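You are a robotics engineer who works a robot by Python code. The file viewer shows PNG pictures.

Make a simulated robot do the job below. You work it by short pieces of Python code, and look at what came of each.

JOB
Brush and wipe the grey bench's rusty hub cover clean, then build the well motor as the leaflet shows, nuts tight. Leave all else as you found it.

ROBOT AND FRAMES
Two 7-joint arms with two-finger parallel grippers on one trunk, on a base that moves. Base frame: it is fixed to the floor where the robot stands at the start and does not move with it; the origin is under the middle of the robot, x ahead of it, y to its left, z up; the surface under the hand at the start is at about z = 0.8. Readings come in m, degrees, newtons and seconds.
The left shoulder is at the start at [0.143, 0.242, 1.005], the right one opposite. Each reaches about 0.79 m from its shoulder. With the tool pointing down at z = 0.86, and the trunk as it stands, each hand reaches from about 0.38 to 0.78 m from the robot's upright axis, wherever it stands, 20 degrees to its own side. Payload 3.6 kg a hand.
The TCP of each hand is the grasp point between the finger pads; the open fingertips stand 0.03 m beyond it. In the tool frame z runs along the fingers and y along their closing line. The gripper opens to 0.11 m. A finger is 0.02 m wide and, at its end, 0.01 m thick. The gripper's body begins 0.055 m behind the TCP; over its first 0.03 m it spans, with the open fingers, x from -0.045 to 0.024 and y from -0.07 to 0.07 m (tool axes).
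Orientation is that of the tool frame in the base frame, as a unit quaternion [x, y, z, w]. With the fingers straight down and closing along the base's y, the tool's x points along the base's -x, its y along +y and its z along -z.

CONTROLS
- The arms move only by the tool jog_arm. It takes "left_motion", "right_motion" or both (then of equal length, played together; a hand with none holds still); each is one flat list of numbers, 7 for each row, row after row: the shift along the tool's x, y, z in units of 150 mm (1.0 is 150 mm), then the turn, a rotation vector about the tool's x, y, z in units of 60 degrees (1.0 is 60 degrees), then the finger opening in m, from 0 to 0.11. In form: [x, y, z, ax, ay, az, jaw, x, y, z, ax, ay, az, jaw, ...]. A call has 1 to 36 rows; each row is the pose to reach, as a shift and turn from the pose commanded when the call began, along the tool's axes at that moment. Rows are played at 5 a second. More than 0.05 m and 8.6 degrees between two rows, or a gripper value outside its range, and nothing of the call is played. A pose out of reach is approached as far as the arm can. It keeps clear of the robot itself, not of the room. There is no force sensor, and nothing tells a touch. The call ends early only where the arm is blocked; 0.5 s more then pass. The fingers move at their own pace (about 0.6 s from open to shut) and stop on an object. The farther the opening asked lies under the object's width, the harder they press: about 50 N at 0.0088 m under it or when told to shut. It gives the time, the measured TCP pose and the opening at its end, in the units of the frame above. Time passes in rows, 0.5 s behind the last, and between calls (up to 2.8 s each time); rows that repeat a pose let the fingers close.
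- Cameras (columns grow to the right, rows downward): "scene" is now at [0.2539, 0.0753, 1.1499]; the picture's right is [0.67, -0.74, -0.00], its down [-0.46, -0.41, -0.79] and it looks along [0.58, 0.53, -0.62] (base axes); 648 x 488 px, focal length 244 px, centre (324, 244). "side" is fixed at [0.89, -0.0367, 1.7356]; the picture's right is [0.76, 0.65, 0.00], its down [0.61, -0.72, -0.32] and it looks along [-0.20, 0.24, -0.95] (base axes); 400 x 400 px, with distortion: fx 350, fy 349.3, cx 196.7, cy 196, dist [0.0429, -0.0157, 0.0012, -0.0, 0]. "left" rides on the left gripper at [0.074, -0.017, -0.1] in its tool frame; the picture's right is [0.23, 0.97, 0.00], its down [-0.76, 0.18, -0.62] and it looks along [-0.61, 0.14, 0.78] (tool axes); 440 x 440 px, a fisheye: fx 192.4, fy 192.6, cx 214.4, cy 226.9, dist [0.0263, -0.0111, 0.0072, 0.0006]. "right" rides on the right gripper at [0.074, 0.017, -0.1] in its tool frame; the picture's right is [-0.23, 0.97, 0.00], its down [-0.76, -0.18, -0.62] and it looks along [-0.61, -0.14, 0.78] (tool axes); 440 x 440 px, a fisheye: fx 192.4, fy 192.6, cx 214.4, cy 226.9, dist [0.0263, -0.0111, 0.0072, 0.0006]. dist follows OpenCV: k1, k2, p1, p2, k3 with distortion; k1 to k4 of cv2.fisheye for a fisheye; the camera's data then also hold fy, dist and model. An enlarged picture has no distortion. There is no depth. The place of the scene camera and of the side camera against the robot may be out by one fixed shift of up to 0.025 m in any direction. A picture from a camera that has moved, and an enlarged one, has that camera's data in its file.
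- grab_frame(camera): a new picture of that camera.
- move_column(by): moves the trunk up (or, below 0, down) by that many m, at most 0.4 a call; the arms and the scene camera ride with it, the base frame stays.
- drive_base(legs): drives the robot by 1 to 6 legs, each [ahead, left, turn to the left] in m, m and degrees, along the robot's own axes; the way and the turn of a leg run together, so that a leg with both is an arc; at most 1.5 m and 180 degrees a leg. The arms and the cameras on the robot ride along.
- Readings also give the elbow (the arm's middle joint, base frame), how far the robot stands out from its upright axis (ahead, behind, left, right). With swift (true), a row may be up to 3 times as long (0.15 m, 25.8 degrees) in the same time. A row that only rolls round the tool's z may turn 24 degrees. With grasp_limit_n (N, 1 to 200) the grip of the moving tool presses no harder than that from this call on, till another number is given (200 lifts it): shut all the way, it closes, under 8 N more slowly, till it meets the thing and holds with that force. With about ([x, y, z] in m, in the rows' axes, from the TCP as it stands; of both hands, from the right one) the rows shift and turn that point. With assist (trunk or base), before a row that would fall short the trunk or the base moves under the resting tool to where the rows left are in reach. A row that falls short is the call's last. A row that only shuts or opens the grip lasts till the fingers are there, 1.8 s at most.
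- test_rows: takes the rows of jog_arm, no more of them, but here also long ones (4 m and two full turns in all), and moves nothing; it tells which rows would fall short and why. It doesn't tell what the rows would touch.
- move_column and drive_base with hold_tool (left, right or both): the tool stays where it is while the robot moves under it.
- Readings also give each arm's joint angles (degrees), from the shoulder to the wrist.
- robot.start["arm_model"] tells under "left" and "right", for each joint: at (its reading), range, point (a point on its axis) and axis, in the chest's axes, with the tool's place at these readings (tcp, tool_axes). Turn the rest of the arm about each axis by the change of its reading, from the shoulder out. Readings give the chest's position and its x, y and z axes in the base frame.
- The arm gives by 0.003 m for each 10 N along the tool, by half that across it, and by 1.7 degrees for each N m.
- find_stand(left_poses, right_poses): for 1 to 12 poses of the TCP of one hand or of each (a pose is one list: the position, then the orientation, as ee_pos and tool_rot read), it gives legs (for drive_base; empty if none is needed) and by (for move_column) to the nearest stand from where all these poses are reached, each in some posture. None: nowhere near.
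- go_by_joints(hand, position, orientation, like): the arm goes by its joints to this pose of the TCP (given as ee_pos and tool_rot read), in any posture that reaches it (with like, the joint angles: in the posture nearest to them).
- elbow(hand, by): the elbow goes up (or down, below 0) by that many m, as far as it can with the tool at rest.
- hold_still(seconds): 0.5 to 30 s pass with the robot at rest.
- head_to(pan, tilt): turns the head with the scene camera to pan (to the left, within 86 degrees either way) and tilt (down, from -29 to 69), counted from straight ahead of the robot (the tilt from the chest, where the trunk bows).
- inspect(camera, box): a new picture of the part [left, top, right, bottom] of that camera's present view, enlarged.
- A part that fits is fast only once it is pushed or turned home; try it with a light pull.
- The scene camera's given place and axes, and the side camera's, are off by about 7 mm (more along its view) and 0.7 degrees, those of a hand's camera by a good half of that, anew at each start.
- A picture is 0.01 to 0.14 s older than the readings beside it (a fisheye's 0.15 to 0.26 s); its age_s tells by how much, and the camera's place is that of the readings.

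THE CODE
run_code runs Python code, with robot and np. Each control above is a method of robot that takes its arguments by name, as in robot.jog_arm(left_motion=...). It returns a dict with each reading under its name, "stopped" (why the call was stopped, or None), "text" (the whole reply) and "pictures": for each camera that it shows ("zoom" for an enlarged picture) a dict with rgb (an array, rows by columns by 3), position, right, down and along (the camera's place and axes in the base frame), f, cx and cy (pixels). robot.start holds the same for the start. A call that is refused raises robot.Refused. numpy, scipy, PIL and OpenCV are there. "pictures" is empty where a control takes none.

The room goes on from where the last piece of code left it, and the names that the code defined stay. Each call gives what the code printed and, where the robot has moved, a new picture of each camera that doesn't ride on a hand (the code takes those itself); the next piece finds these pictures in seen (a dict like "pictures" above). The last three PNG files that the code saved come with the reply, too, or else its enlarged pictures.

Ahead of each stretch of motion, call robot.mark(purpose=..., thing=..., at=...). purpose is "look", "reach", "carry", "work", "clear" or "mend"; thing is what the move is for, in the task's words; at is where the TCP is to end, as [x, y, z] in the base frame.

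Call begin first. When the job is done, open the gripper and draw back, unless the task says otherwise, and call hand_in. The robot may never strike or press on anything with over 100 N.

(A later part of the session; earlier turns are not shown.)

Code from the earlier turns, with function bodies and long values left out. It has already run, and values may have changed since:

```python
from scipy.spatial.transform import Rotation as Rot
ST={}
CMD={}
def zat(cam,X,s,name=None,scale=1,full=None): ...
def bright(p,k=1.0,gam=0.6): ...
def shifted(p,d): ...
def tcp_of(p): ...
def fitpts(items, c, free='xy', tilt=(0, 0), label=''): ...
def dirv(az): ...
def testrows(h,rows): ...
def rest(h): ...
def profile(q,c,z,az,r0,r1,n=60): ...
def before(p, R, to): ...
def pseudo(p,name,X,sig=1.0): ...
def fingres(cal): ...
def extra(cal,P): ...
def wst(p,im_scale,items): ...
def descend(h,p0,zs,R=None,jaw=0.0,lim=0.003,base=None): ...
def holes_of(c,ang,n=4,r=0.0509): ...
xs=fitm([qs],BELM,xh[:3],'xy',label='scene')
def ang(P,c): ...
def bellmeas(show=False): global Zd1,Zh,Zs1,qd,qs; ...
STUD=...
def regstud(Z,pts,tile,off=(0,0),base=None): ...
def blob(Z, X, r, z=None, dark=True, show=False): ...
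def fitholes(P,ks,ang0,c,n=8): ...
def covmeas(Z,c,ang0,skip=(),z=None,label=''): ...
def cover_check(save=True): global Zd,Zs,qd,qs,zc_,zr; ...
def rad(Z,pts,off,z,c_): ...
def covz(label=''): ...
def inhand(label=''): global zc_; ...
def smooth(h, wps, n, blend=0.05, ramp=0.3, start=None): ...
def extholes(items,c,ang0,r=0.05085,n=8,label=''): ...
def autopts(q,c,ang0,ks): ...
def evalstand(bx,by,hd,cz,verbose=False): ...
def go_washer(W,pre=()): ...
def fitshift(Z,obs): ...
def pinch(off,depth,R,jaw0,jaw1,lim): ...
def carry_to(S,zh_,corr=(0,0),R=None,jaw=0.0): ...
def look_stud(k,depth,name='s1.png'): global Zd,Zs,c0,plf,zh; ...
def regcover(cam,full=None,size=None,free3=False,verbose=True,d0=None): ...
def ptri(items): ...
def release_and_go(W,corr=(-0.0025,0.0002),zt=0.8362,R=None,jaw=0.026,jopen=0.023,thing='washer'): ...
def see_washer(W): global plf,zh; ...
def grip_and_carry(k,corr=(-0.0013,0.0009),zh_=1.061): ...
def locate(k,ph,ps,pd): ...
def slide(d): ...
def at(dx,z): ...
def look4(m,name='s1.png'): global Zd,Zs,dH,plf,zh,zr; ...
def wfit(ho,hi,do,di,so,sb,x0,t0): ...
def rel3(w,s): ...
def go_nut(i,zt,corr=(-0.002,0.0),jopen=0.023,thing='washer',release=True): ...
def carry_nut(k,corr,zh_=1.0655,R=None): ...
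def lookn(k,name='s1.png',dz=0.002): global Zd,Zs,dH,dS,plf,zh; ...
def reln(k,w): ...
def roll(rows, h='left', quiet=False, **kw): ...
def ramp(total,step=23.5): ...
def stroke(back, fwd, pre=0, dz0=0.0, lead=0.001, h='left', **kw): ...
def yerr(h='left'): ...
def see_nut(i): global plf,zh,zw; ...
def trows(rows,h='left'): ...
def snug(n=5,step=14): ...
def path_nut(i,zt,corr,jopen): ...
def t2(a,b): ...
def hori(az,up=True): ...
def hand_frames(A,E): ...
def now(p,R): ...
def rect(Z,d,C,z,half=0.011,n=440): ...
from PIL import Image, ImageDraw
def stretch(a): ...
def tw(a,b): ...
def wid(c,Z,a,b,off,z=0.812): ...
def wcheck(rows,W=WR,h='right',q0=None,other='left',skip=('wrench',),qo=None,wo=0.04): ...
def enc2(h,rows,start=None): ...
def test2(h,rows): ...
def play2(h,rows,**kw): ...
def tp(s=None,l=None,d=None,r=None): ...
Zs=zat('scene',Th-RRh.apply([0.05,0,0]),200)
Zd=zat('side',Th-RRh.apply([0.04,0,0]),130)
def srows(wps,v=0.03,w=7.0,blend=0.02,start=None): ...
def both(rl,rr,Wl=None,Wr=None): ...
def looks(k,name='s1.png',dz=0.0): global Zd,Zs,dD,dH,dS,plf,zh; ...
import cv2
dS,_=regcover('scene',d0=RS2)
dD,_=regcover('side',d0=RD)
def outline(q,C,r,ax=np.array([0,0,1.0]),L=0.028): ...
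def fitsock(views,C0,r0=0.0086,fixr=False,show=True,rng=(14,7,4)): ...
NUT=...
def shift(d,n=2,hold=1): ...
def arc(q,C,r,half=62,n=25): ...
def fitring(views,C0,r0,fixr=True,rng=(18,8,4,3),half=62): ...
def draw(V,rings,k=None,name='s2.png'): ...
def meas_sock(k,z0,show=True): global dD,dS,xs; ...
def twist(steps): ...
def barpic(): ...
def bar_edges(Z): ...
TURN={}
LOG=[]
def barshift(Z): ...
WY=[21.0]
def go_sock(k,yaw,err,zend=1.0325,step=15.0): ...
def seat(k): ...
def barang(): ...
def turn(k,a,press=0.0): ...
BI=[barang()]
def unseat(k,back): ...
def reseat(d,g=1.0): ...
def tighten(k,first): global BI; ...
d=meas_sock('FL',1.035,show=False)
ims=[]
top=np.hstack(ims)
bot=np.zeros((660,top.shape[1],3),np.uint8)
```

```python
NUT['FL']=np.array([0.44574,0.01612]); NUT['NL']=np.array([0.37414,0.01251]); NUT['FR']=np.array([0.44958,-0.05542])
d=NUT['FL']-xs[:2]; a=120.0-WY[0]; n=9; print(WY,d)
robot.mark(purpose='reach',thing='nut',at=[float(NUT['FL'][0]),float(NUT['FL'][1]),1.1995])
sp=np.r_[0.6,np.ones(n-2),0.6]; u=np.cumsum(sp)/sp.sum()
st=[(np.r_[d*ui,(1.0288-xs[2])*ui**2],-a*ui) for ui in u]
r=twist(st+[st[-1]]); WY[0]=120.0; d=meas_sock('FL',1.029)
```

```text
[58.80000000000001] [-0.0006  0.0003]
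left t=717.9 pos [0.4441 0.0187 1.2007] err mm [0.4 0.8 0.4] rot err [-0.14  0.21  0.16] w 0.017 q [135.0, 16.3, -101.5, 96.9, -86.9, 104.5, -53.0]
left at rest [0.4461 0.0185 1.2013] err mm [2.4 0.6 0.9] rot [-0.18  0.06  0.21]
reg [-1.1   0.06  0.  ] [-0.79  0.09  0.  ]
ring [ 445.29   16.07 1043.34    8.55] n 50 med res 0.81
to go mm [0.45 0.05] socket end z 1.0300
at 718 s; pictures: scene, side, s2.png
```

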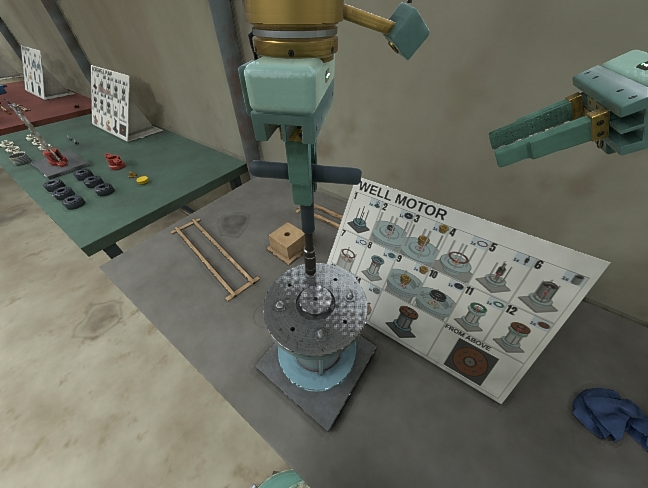

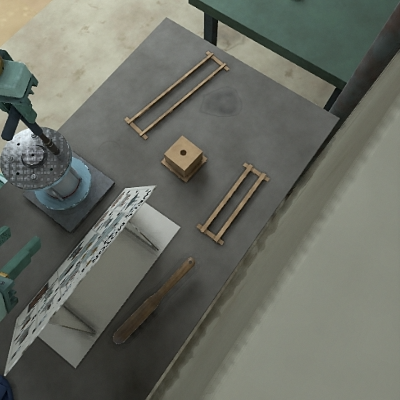

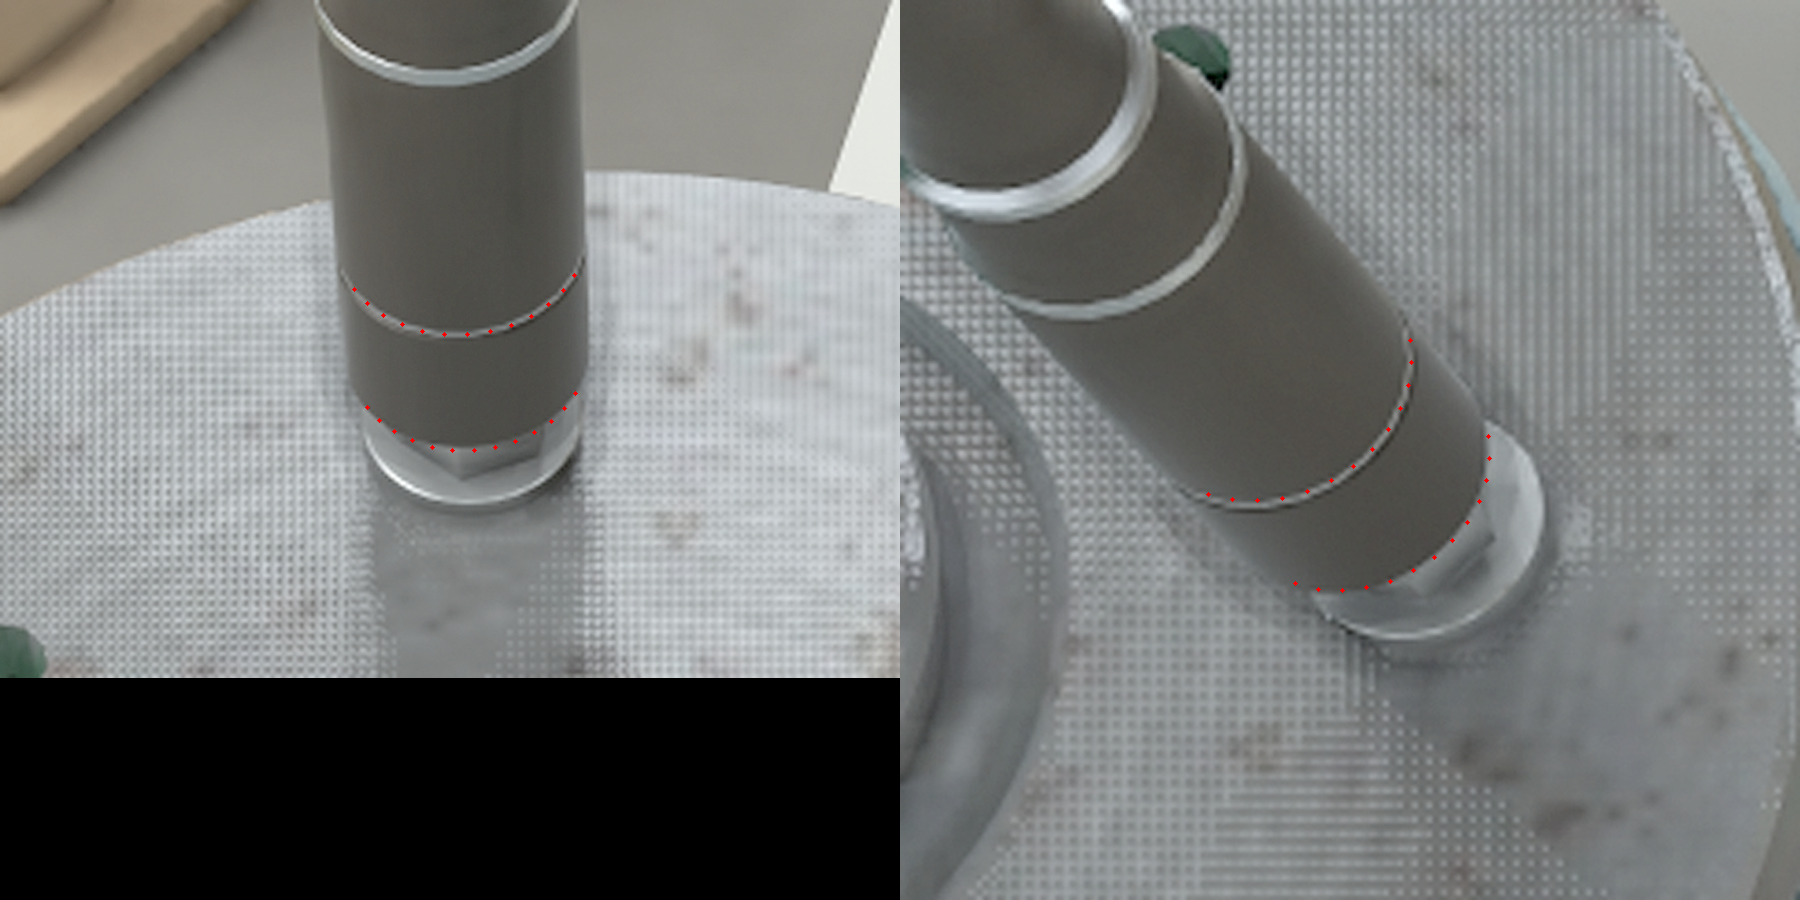

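```python
xs=xs+[0.00015,-0.0001,0]
r=seat('FL'); d=meas_sock('FL',1.0245)
```

```text
left t=719.2 pos [0.4453 0.017  1.1924] err mm [ 1.3 -1.   0.1] rot err [ 0.04 -0.16 -0.26] w 0.017 q [134.2, 16.5, -101.6, 98.0, -87.5, 103.3, -51.9]
left at rest [0.4457 0.0174 1.1931] err mm [ 1.8 -0.7  0.8] rot [ 0.01 -0.23 -0.16]
reg [-1.11  0.14  0.  ] [-0.79  0.09  0.  ]
ring [ 445.51   16.09 1035.55    8.55] n 50 med res 0.22
to go mm [0.23 0.03] socket end z 1.0223
at 719 s; pictures: scene, side, s2.png
```

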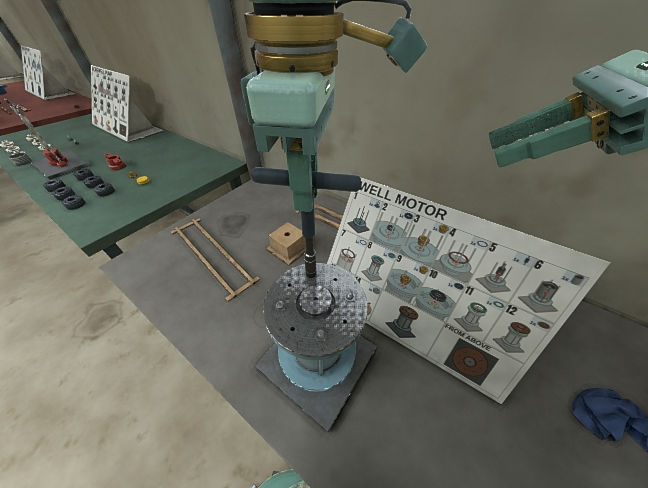

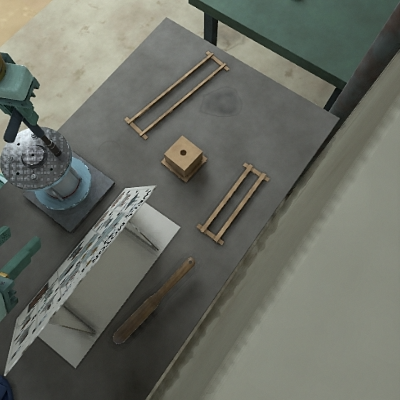

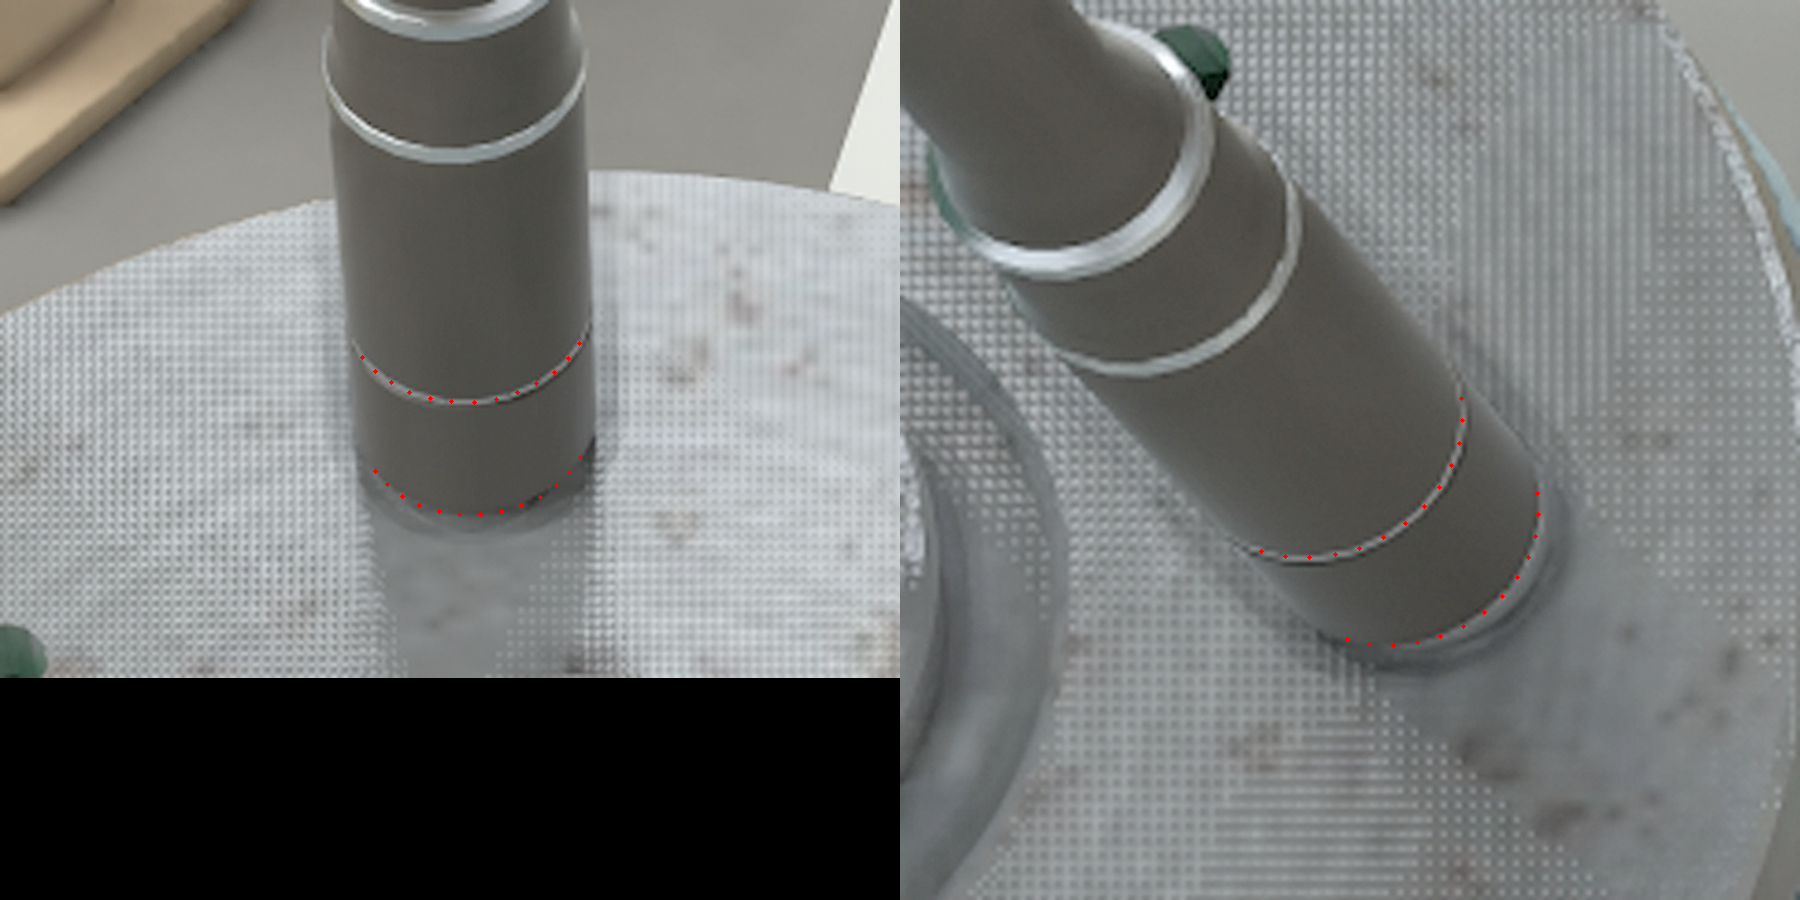

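```python
TURN['FL']=0; BI=[]
robot.mark(purpose='work',thing='nut',at=[float(v) for v in CMD['left'][0]])
r=turn('FL',40,press=0.0005); BI.append(barang())
if not r['stopped'] and 0.0235<LOG[-1][4]<0.030 and LOG[-1][3]<4.8: r=turn('FL',14); BI.append(barang())
Image.fromarray(np.hstack(BI)).save('s1.png')
```

```text
left t=720.8 pos [0.4445 0.0181 1.1931] err mm [-0.1 -0.4  1.3] rot err [-0.15  0.18  3.19] w 0.026 q [133.6, 16.5, -101.2, 97.6, -88.1, 104.2, -89.0]
left at rest [0.4458 0.0192 1.1943] err mm [1.2 0.7 2.5] rot [0.01 0.21 3.37]
FL turned 40 lag 3.19 3.37 w 0.026
left t=721.5 pos [0.4448 0.0179 1.1931] err mm [-0.1 -0.6  1.3] rot err [-0.12  0.19  3.8 ] w 0.0271 q [133.5, 16.4, -101.0, 97.4, -88.3, 104.5, -102.5]
left at rest [0.447  0.0188 1.1944] err mm [2.2 0.3 2.6] rot [-0.03  0.26  3.88]
FL turned 54 lag 3.80 3.88 w 0.0271
at 721 s; pictures: scene, side, s1.png
```

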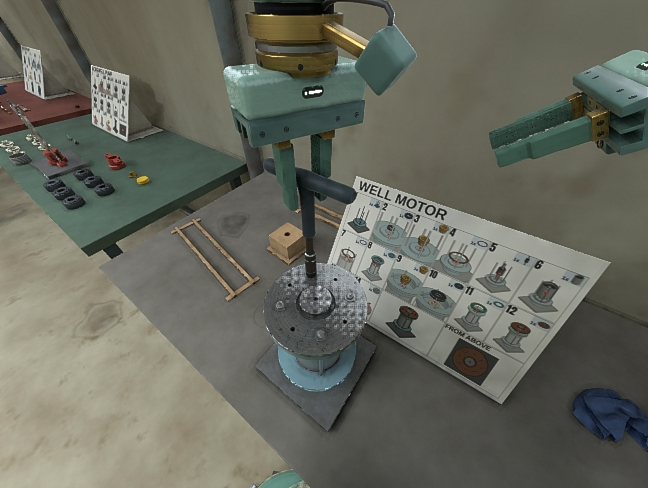

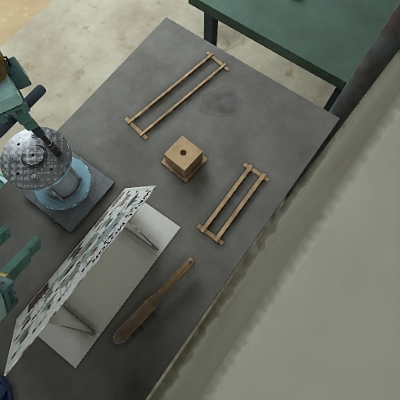

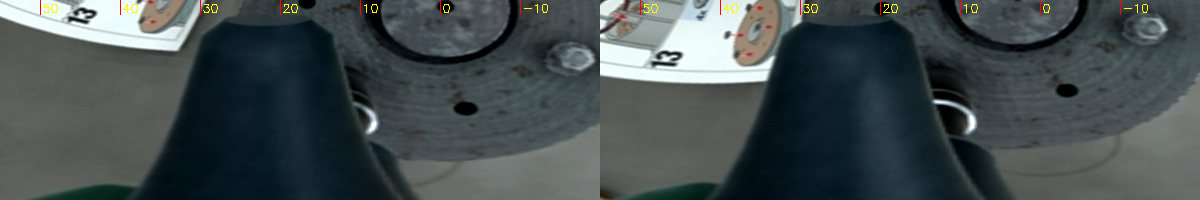

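```python
BI=[]
for i in range(3):
    w0=LOG[-1][4]; r=turn('FL',18); BI.append(barang())
    if r['stopped'] or LOG[-1][4]>0.0335 or LOG[-1][3]>5.2 or LOG[-1][4]<w0-0.0005: break
Image.fromarray(np.hstack(BI)).save('s1.png'); d=meas_sock('FL',1.0222,show=False)
```

```text
left t=722.6 pos [0.4467 0.0183 1.1927] err mm [ 1.5 -0.2  0.9] rot err [0.21 0.09 3.85] w 0.0289 q [133.4, 16.3, -100.8, 97.5, -88.8, 104.6, -120.3]
left at rest [0.4473 0.0192 1.1932] err mm [2.1 0.8 1.4] rot [0.18 0.01 3.89]
FL turned 72 lag 3.85 3.89 w 0.0289
left t=723.5 pos [0.4479 0.0193 1.1927] err mm [2.4 1.  0.9] rot err [-0.06  0.22  6.11] w 0.0382 q [133.1, 16.2, -100.7, 97.1, -88.9, 104.9, -136.3]
left at rest [0.4482 0.0194 1.1921] err mm [2.6 1.  0.3] rot [-0.    0.16  6.15]
FL turned 90 lag 6.11 6.15 w 0.0382
left at rest [0.4482 0.0194 1.1921] err mm [2.6 1.  0.3] rot [-0.    0.16  6.15]
reg [-1.15  0.17  0.  ] [-0.77  0.08  0.  ]
ring [ 445.8    16.06 1035.58    8.55] n 50 med res 0.19
to go mm [-0.06  0.06] socket end z 1.0223
at 724 s; pictures: scene, side, s1.png
```

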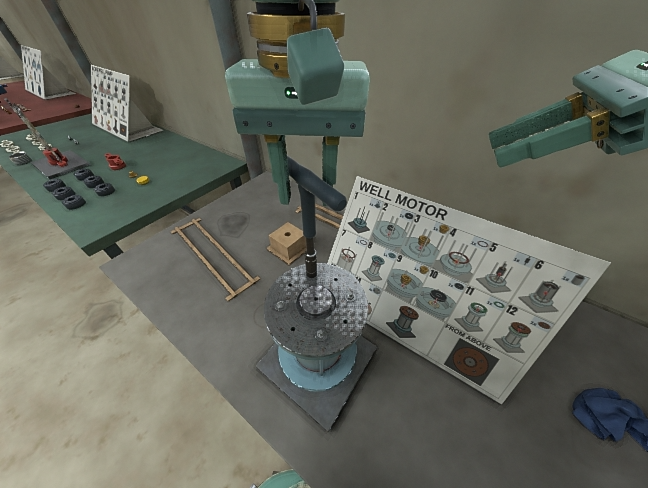

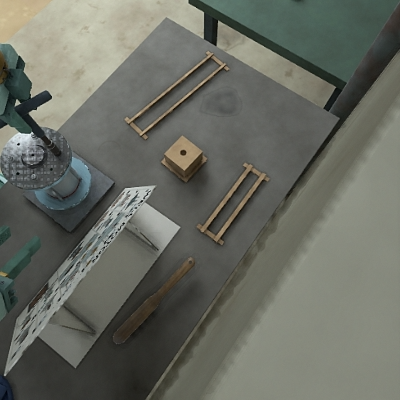

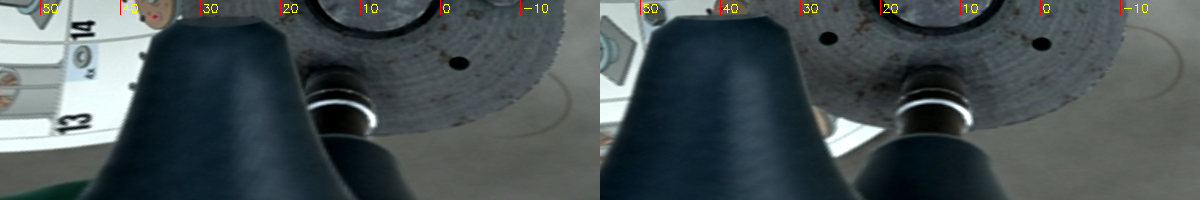

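```python
r=unseat('FL',51); print(yerr(),ST['left_gripper_width'],WY); d=meas_sock('FL',1.035,show=False)
if ST['left_gripper_width']<0.018 and np.linalg.norm(d)<0.004 and xs[2]>1.032:
    r=go_sock('NR',246.7,(0.0006,-0.0009),zend=1.031)
    if r is not None: d=meas_sock('NR',1.031)
```

```text
left t=725.8 pos [0.4459 0.0178 1.2054] err mm [ 1.3 -0.7  0.1] rot err [-0.06  0.25 -0.41] w 0.0175 q [135.3, 16.0, -101.4, 96.1, -87.0, 105.5, -93.3]
-0.40620690695625916 0.0175 [81.0]
left at rest [0.4459 0.0175 1.2063] err mm [ 1.4 -0.9  1. ] rot [-0.09  0.09 -0.38]
reg [-1.15  0.19  0.  ] [-0.77  0.08  0.  ]
ring [ 444.63   16.23 1048.83    8.55] n 50 med res 0.21
to go mm [ 1.11 -0.11] socket end z 1.0355
16 rows, max turn 13.8
end q [143.  15. -98. 112. -75.  95.  92.] min margin 27 max err 0.0000 {}
[0.159 0.153 0.16  0.178 0.168 0.169] [140.  15. -96. 112. -78.  97.  93.] [ 89.  67. -56. 109. -79.  81. -55.]
left every row is in reach
left t=729.3 pos [ 0.3774 -0.0593  1.2005] err mm [ 0.1  0.1 -0.5] rot err [-0.25 -0.03 -0.27] w 0.0175 q [143.9, 14.4, -99.2, 112.1, -74.1, 93.4, 91.8]
left at rest [ 0.3782 -0.0597  1.203 ] err mm [ 0.9 -0.3  2. ] rot [-0.36 -0.06 -0.16]
reg [-1.16  0.09  0.  ] [-0.85  0.2   0.  ]
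ring [ 378.43  -58.83 1043.51    8.55] n 50 med res 0.57
to go mm [-0.59 -0.37] socket end z 1.0302
at 729 s; pictures: scene, side, s2.png
```

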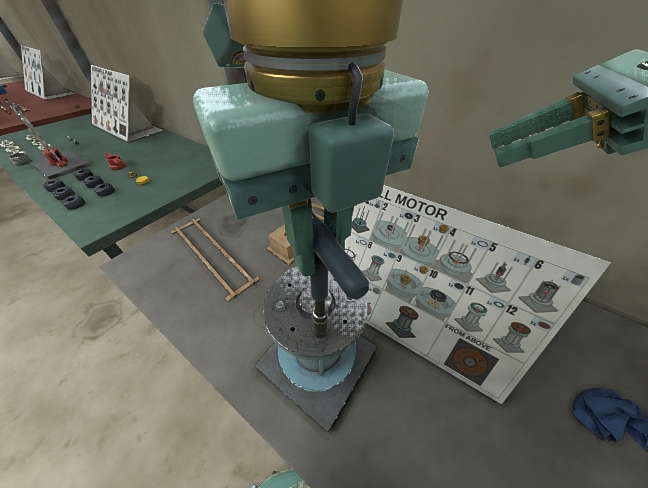

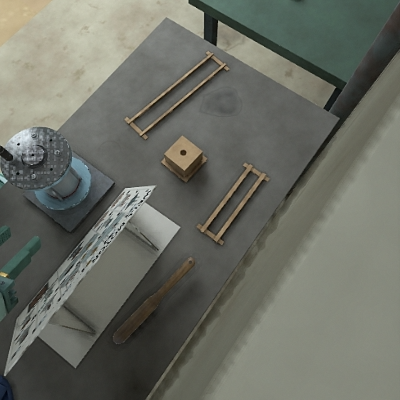

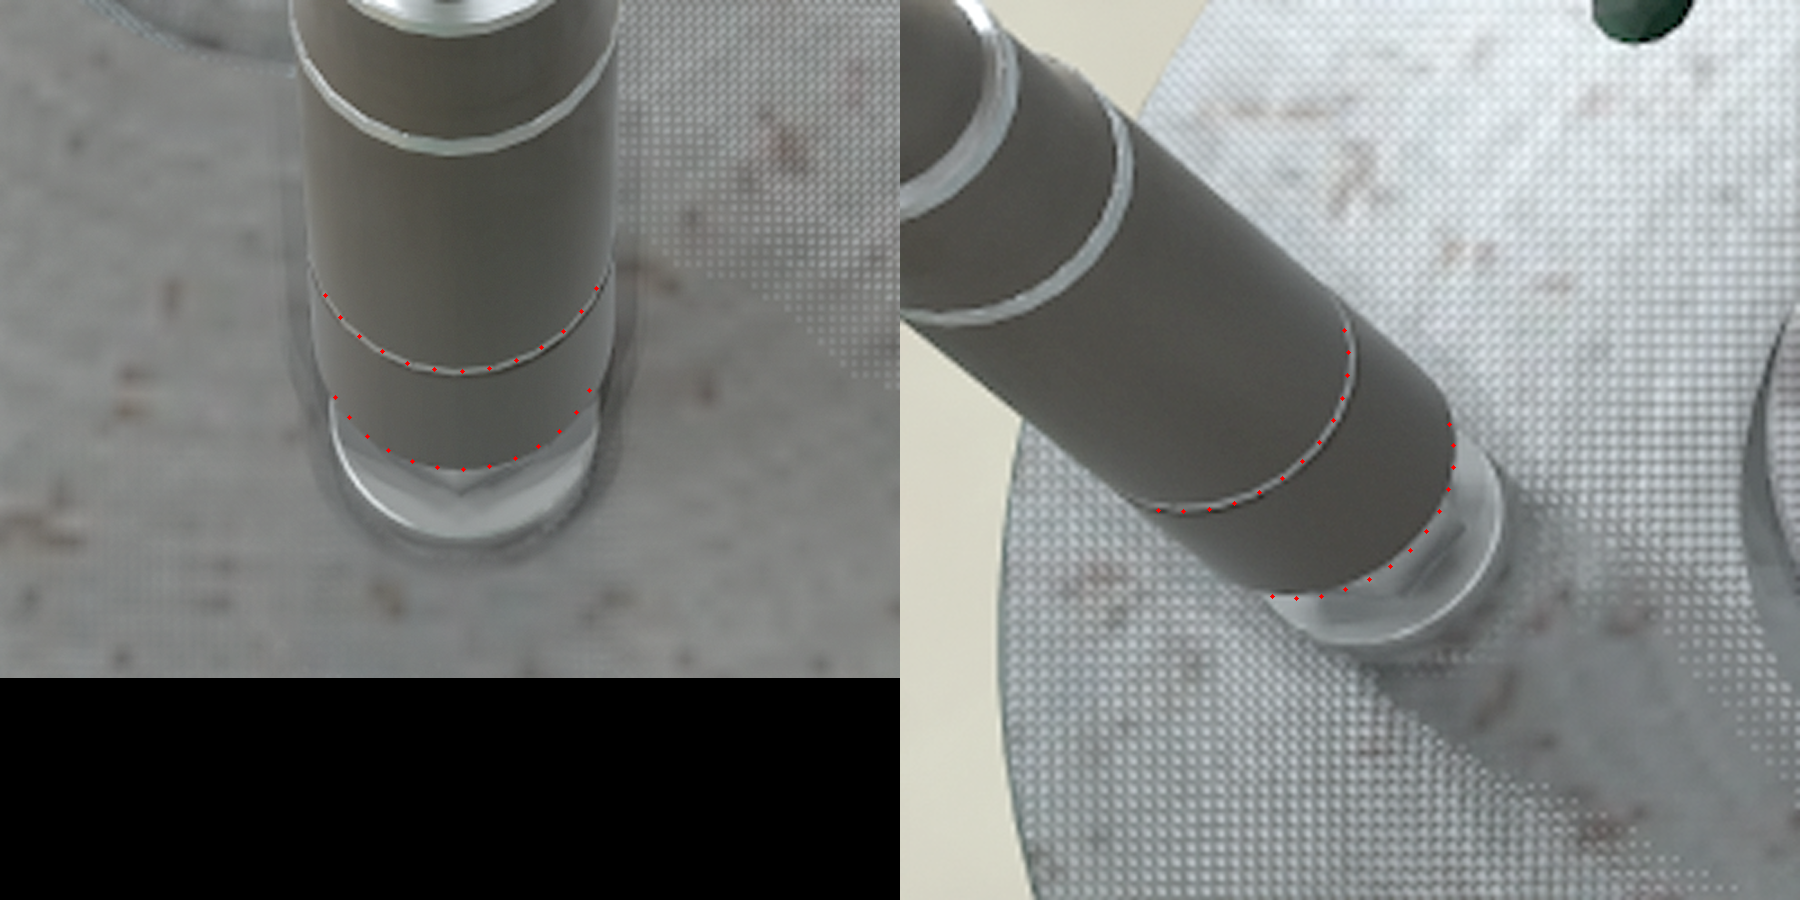

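```python
r=seat('NR'); d=meas_sock('NR',1.0245)
```

```text
left t=730.5 pos [ 0.3768 -0.0612  1.1966] err mm [ 0.1 -1.4  3.8] rot err [-0.   -0.   -0.27] w 0.0175 q [143.5, 14.2, -99.3, 112.5, -74.5, 93.0, 92.4]
left at rest [ 0.3771 -0.06    1.1979] err mm [ 0.4 -0.2  5.1] rot [-0.02 -0.01 -0.24]
reg [-1.08  0.2   0.  ] [-0.86  0.2   0.  ]
ring [ 377.53  -59.7  1040.07    8.55] n 50 med res 0.44
to go mm [0.31 0.5 ] socket end z 1.0268
at 731 s; pictures: scene, side, s2.png
```

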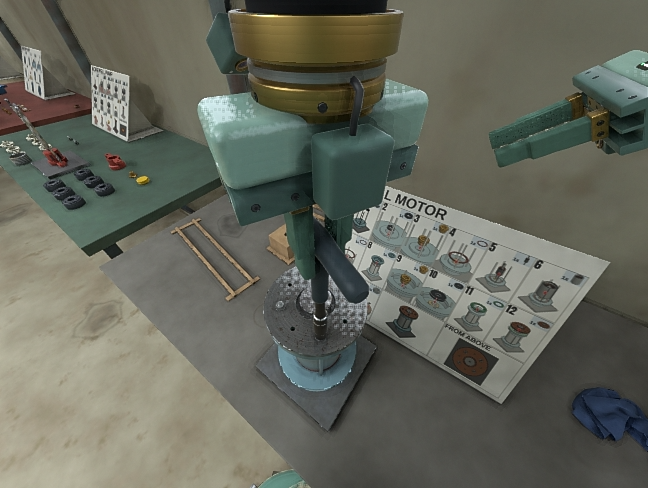

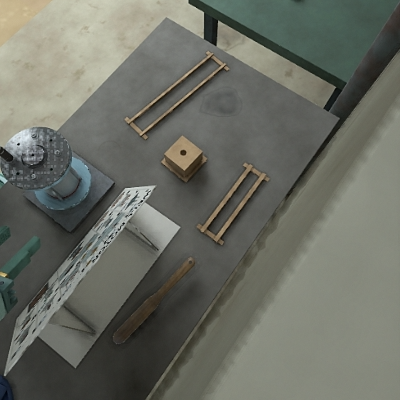

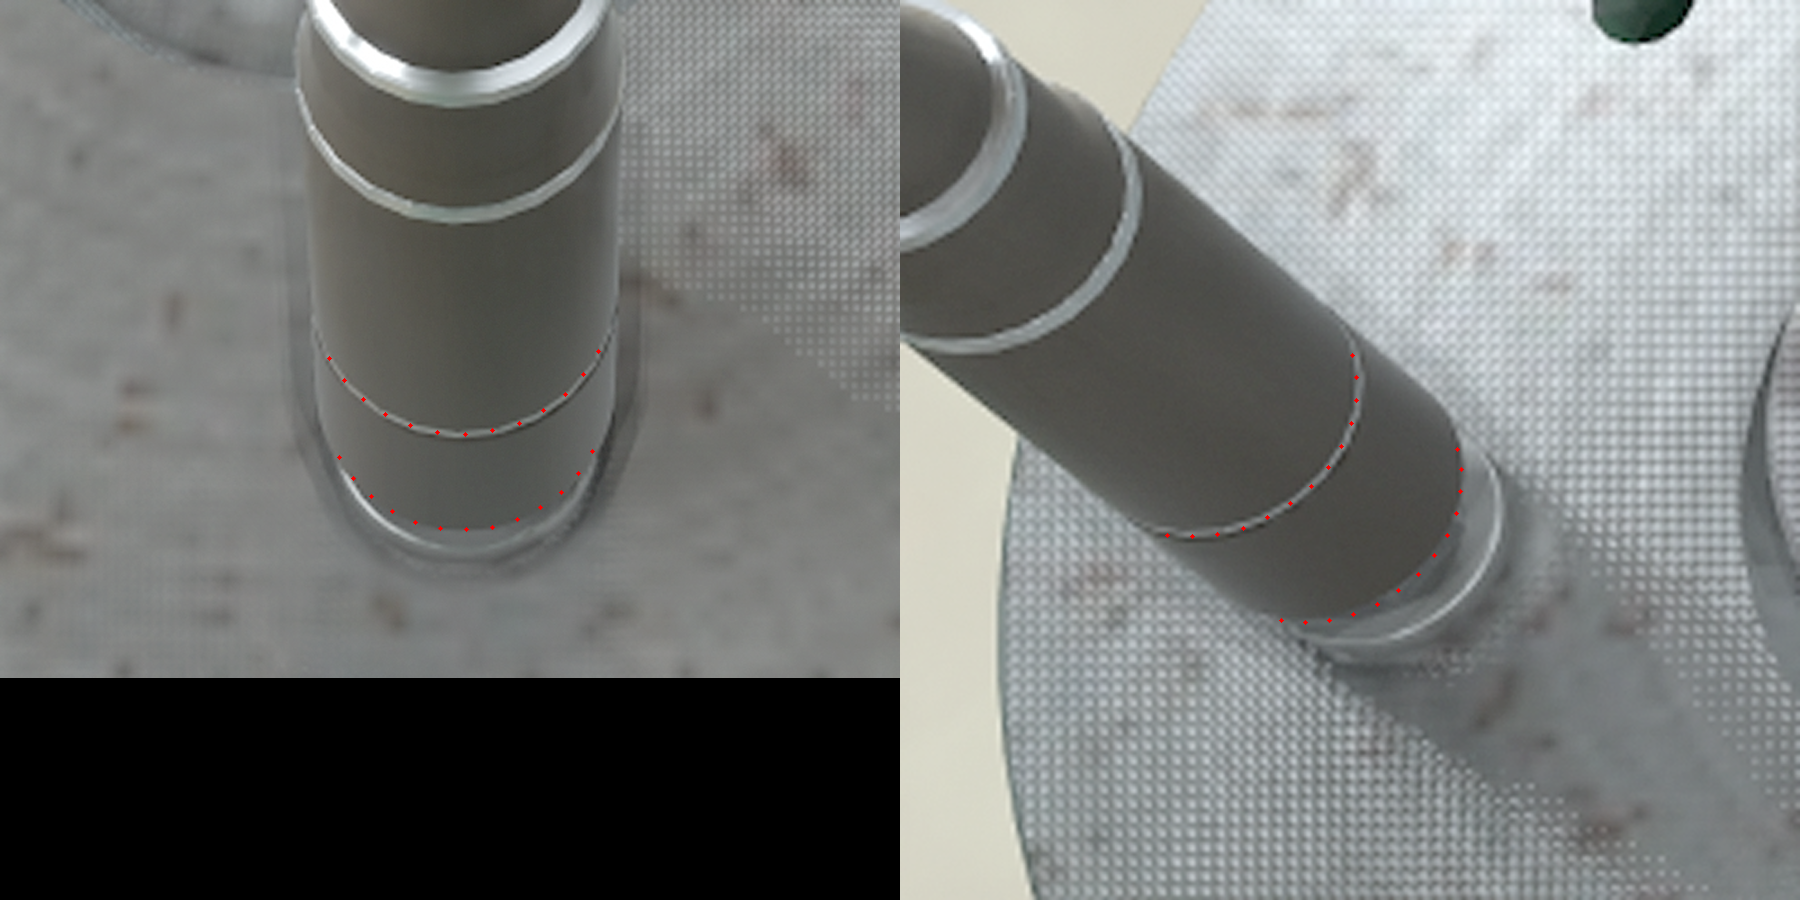

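```python
r=reseat(d+[0.0001,0],1.5); d=meas_sock('NR',1.0245)
```

```text
left t=731.6 pos [ 0.3776 -0.0597  1.1931] err mm [ 0.3 -0.7  0.1] rot err [-0.16  0.03  0.04] w 0.0175 q [143.0, 14.3, -99.5, 113.0, -74.8, 92.3, 93.1]
left at rest [ 0.379  -0.0594  1.1936] err mm [ 1.7 -0.3  0.6] rot [-0.28 -0.03  0.08]
reg [-1.14  0.07  0.  ] [-0.85  0.21  0.  ]
ring [ 377.94  -59.24 1036.13    8.55] n 50 med res 0.43
to go mm [-0.1   0.04] socket end z 1.0228
at 732 s; pictures: scene, side, s2.png
```

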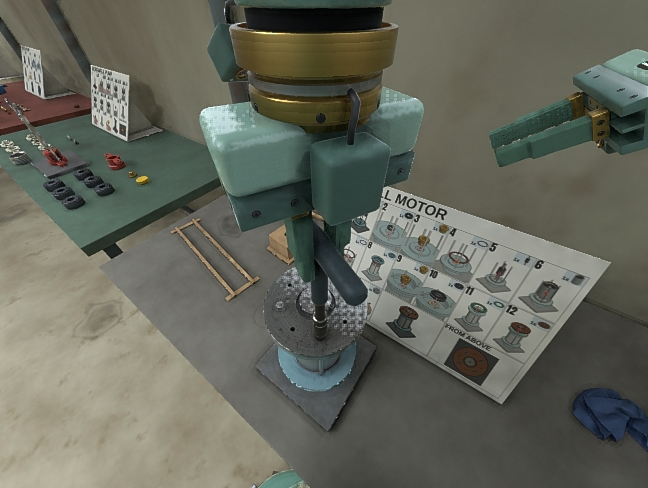

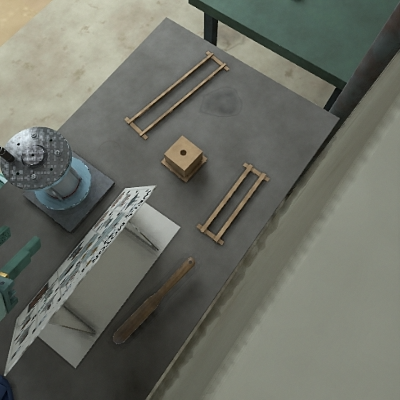

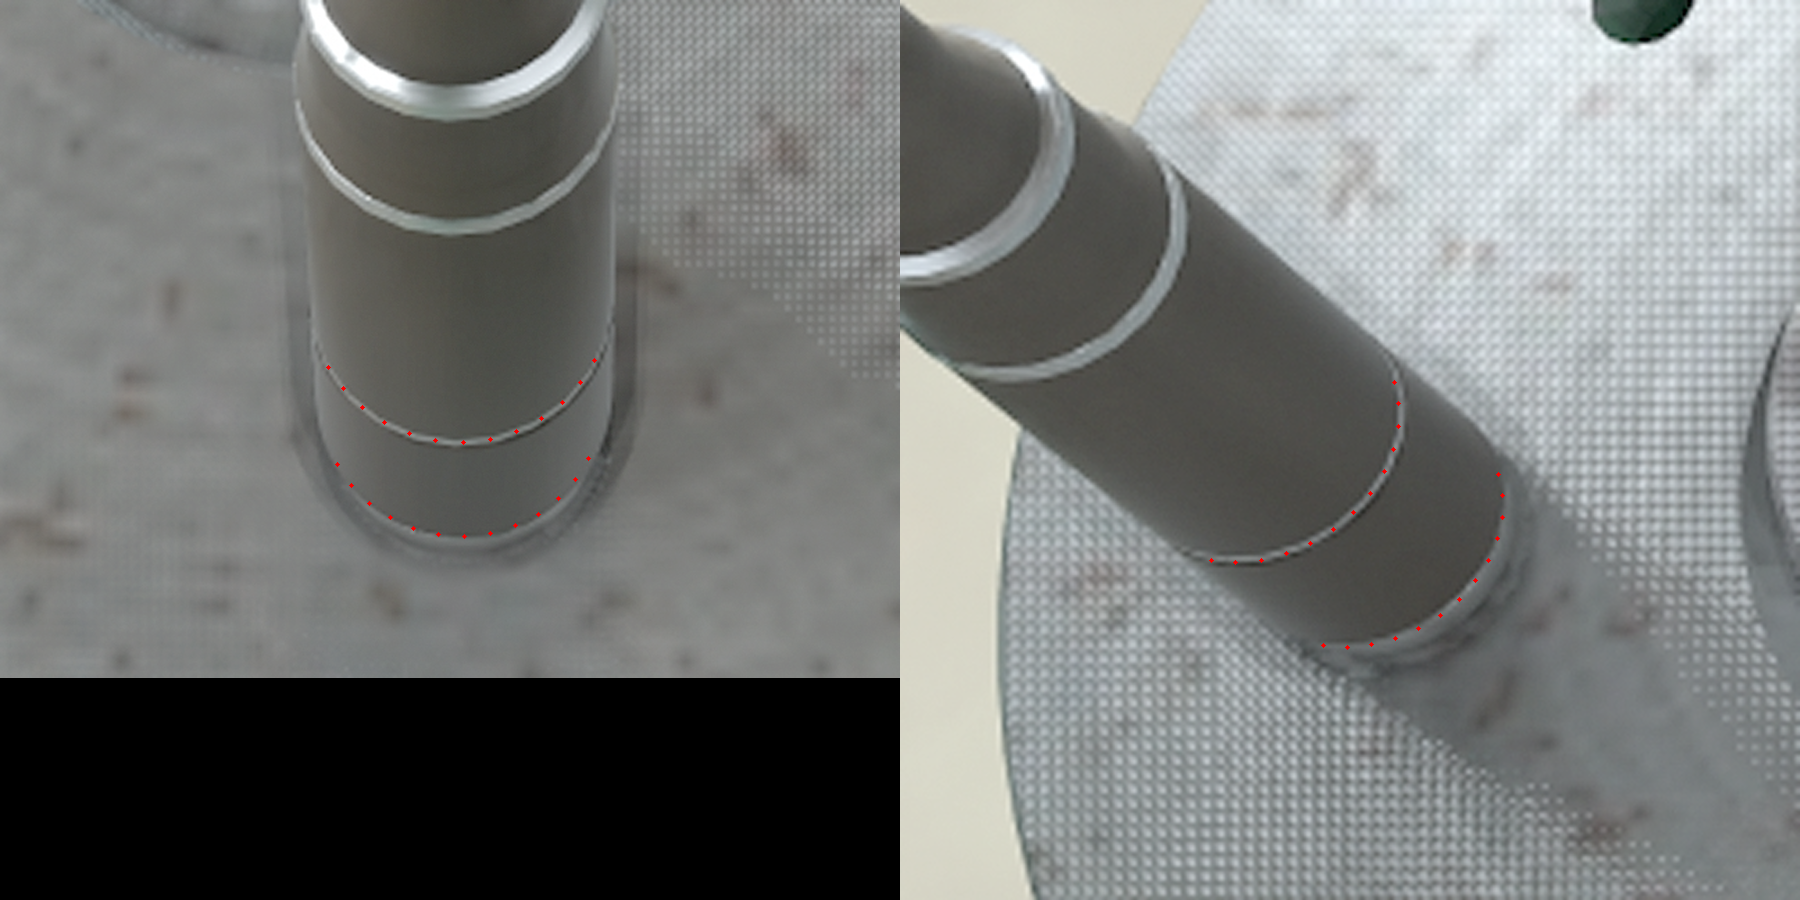

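```python
p,R=CMD['left']; ok=test2('left',[(p,Rot.from_euler('z',-a,degrees=True)*R,0.0) for a in range(8,241,8)])
def tighten(k,first,step=16,nmax=6):
    global BI
    BI=[]; robot.mark(purpose='work',thing='nut',at=[float(v) for v in CMD['left'][0]])
    r=turn(k,first,press=0.0007); BI.append(barang())
    while not r['stopped'] and LOG[-1][4]<0.0325 and LOG[-1][3]<5.0 and len(BI)<=nmax and ST['left_joint angles'][6]>-165+step:
        r=turn(k,step if LOG[-1][4]<0.0295 else 10); BI.append(barang())
    meas_sock(k,1.0222,show=False); B=BI[-6:]; B+=[np.zeros_like(B[0])]*(-len(B)%3)
    Image.fromarray(np.vstack([np.hstack(B[i:i+3]) for i in range(0,len(B),3)])).save('s1.png')
tighten('NR',136,nmax=5 if ok else 1)
```

```text
left every row is in reach
left t=735.7 pos [ 0.3764 -0.058   1.1927] err mm [-0.  -0.8  0.4] rot err [-0.25  0.04  1.73] w 0.024 q [135.8, 15.3, -92.9, 113.1, -83.3, 99.8, -39.6]
left at rest [ 0.3779 -0.0563  1.1936] err mm [1.5 0.8 1.3] rot [-0.1   0.12  1.85]
NR turned 136 lag 1.73 1.85 w 0.024
left t=737.3 pos [ 0.3763 -0.0584  1.1927] err mm [-0.4 -1.4  0.4] rot err [-0.08  0.08  1.14] w 0.0257 q [135.3, 15.2, -92.2, 113.2, -84.0, 100.5, -56.0]
left at rest [ 0.3783 -0.0563  1.1926] err mm [1.6 0.7 0.3] rot [-0.04  0.09  1.22]
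NR turned 152 lag 1.14 1.22 w 0.0257
left t=738.5 pos [ 0.3768 -0.0581  1.1928] err mm [-0.2 -1.2  0.5] rot err [-0.13  0.34  0.43] w 0.0273 q [134.6, 15.1, -91.7, 112.9, -84.6, 101.3, -73.0]
left at rest [ 0.378  -0.0563  1.1942] err mm [1.1 0.6 1.9] rot [-0.08  0.19  0.42]
NR turned 168 lag 0.43 0.42 w 0.0273
left t=739.4 pos [ 0.378  -0.0566  1.1932] err mm [0.7 0.2 0.9] rot err [0.04 0.16 0.64] w 0.0286 q [134.2, 15.2, -91.2, 113.0, -85.3, 101.7, -88.6]
left at rest [ 0.3788 -0.0565  1.1927] err mm [1.5 0.3 0.4] rot [0.04 0.07 0.65]
NR turned 184 lag 0.64 0.65 w 0.0286
left t=740.4 pos [ 0.3791 -0.057   1.1934] err mm [ 1.5 -0.1  1.1] rot err [-0.05  0.11  1.82] w 0.0382 q [133.7, 15.3, -90.8, 112.9, -85.8, 102.2, -103.4]
left at rest [ 0.3796 -0.0565  1.1938] err mm [2.  0.3 1.5] rot [-0.21  0.01  2.02]
NR turned 200 lag 1.82 2.02 w 0.0382
left at rest [ 0.3796 -0.0565  1.1938] err mm [2.  0.3 1.5] rot [-0.21  0.01  2.02]
reg [-1.05  0.21  0.  ] [-0.85  0.21  0.  ]
ring [ 377.93  -59.25 1035.32    8.55] n 50 med res 0.50
to go mm [-0.09  0.05] socket end z 1.0220
at 740 s; pictures: scene, side, s1.png
```

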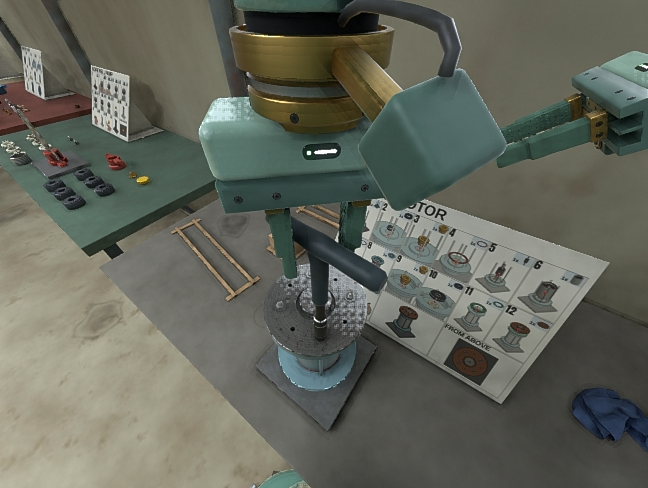

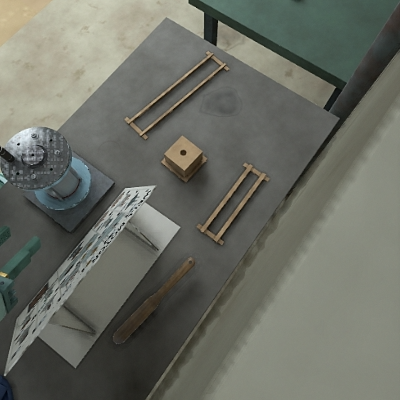

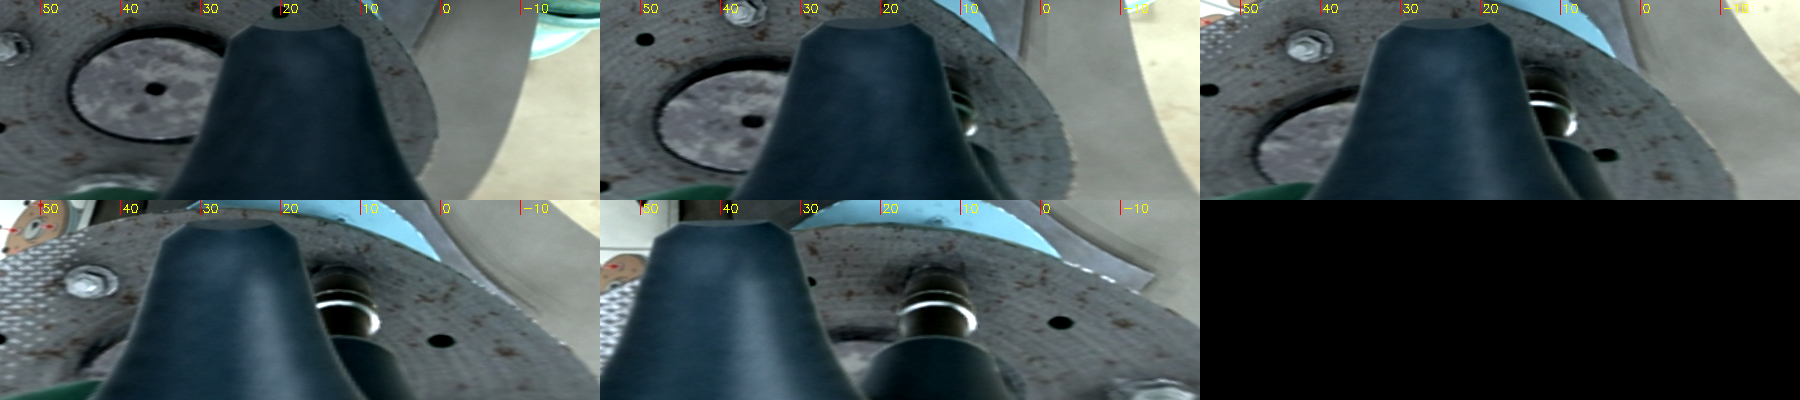

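```python
r=unseat('NR',47); print(yerr(),ST['left_gripper_width'],WY); d=meas_sock('NR',1.035,show=False)
if ST['left_gripper_width']<0.018 and np.linalg.norm(d)<0.004 and xs[2]>1.032:
    r=go_sock('NL',173.8,(0.0002,-0.0008),zend=1.0302,step=7.5)
    if r is not None: d=meas_sock('NL',1.030)
```

```text
left t=743.3 pos [ 0.3775 -0.0576  1.2069] err mm [ 0.8 -0.6  1.1] rot err [-0.24 -0.09 -0.78] w 0.017 q [136.5, 15.4, -91.4, 111.8, -83.1, 102.1, -60.6]
-0.7831633781353029 0.017 [93.69999999999999]
left at rest [ 0.3776 -0.0575  1.2076] err mm [ 0.9 -0.6  1.8] rot [-0.25  0.06 -0.69]
reg [-1.13  0.21  0.  ] [-0.85  0.21  0.  ]
ring [ 376.97  -59.32 1049.27    8.55] n 50 med res 0.31
to go mm [0.87 0.12] socket end z 1.0360
15 rows, max turn 7.2
end q [ 139.   25. -100.  114.  -84.  102.    9.] min margin 30 max err 0.0000 {}
[0.167 0.156 0.177 0.198 0.208] [138.  26. -98. 113. -85. 104.   9.] [ 89.  67. -56. 108. -79.  81. -56.]
left every row is in reach
left t=746.5 pos [0.3728 0.0122 1.2002] err mm [-0.1 -0.7  0. ] rot err [-0.23  0.01 -0.11] w 0.017 q [138.8, 25.5, -99.5, 114.0, -83.4, 101.3, 9.7]
left at rest [0.3741 0.0132 1.2002] err mm [ 1.3  0.3 -0. ] rot [-0.3  -0.15 -0.05]
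reg [-0.99  0.27  0.  ] [-0.87  0.28  0.  ]
ring [ 372.99   12.11 1042.62    8.55] n 50 med res 0.42
to go mm [1.15 0.4 ] socket end z 1.0293
at 747 s; pictures: scene, side, s2.png
```

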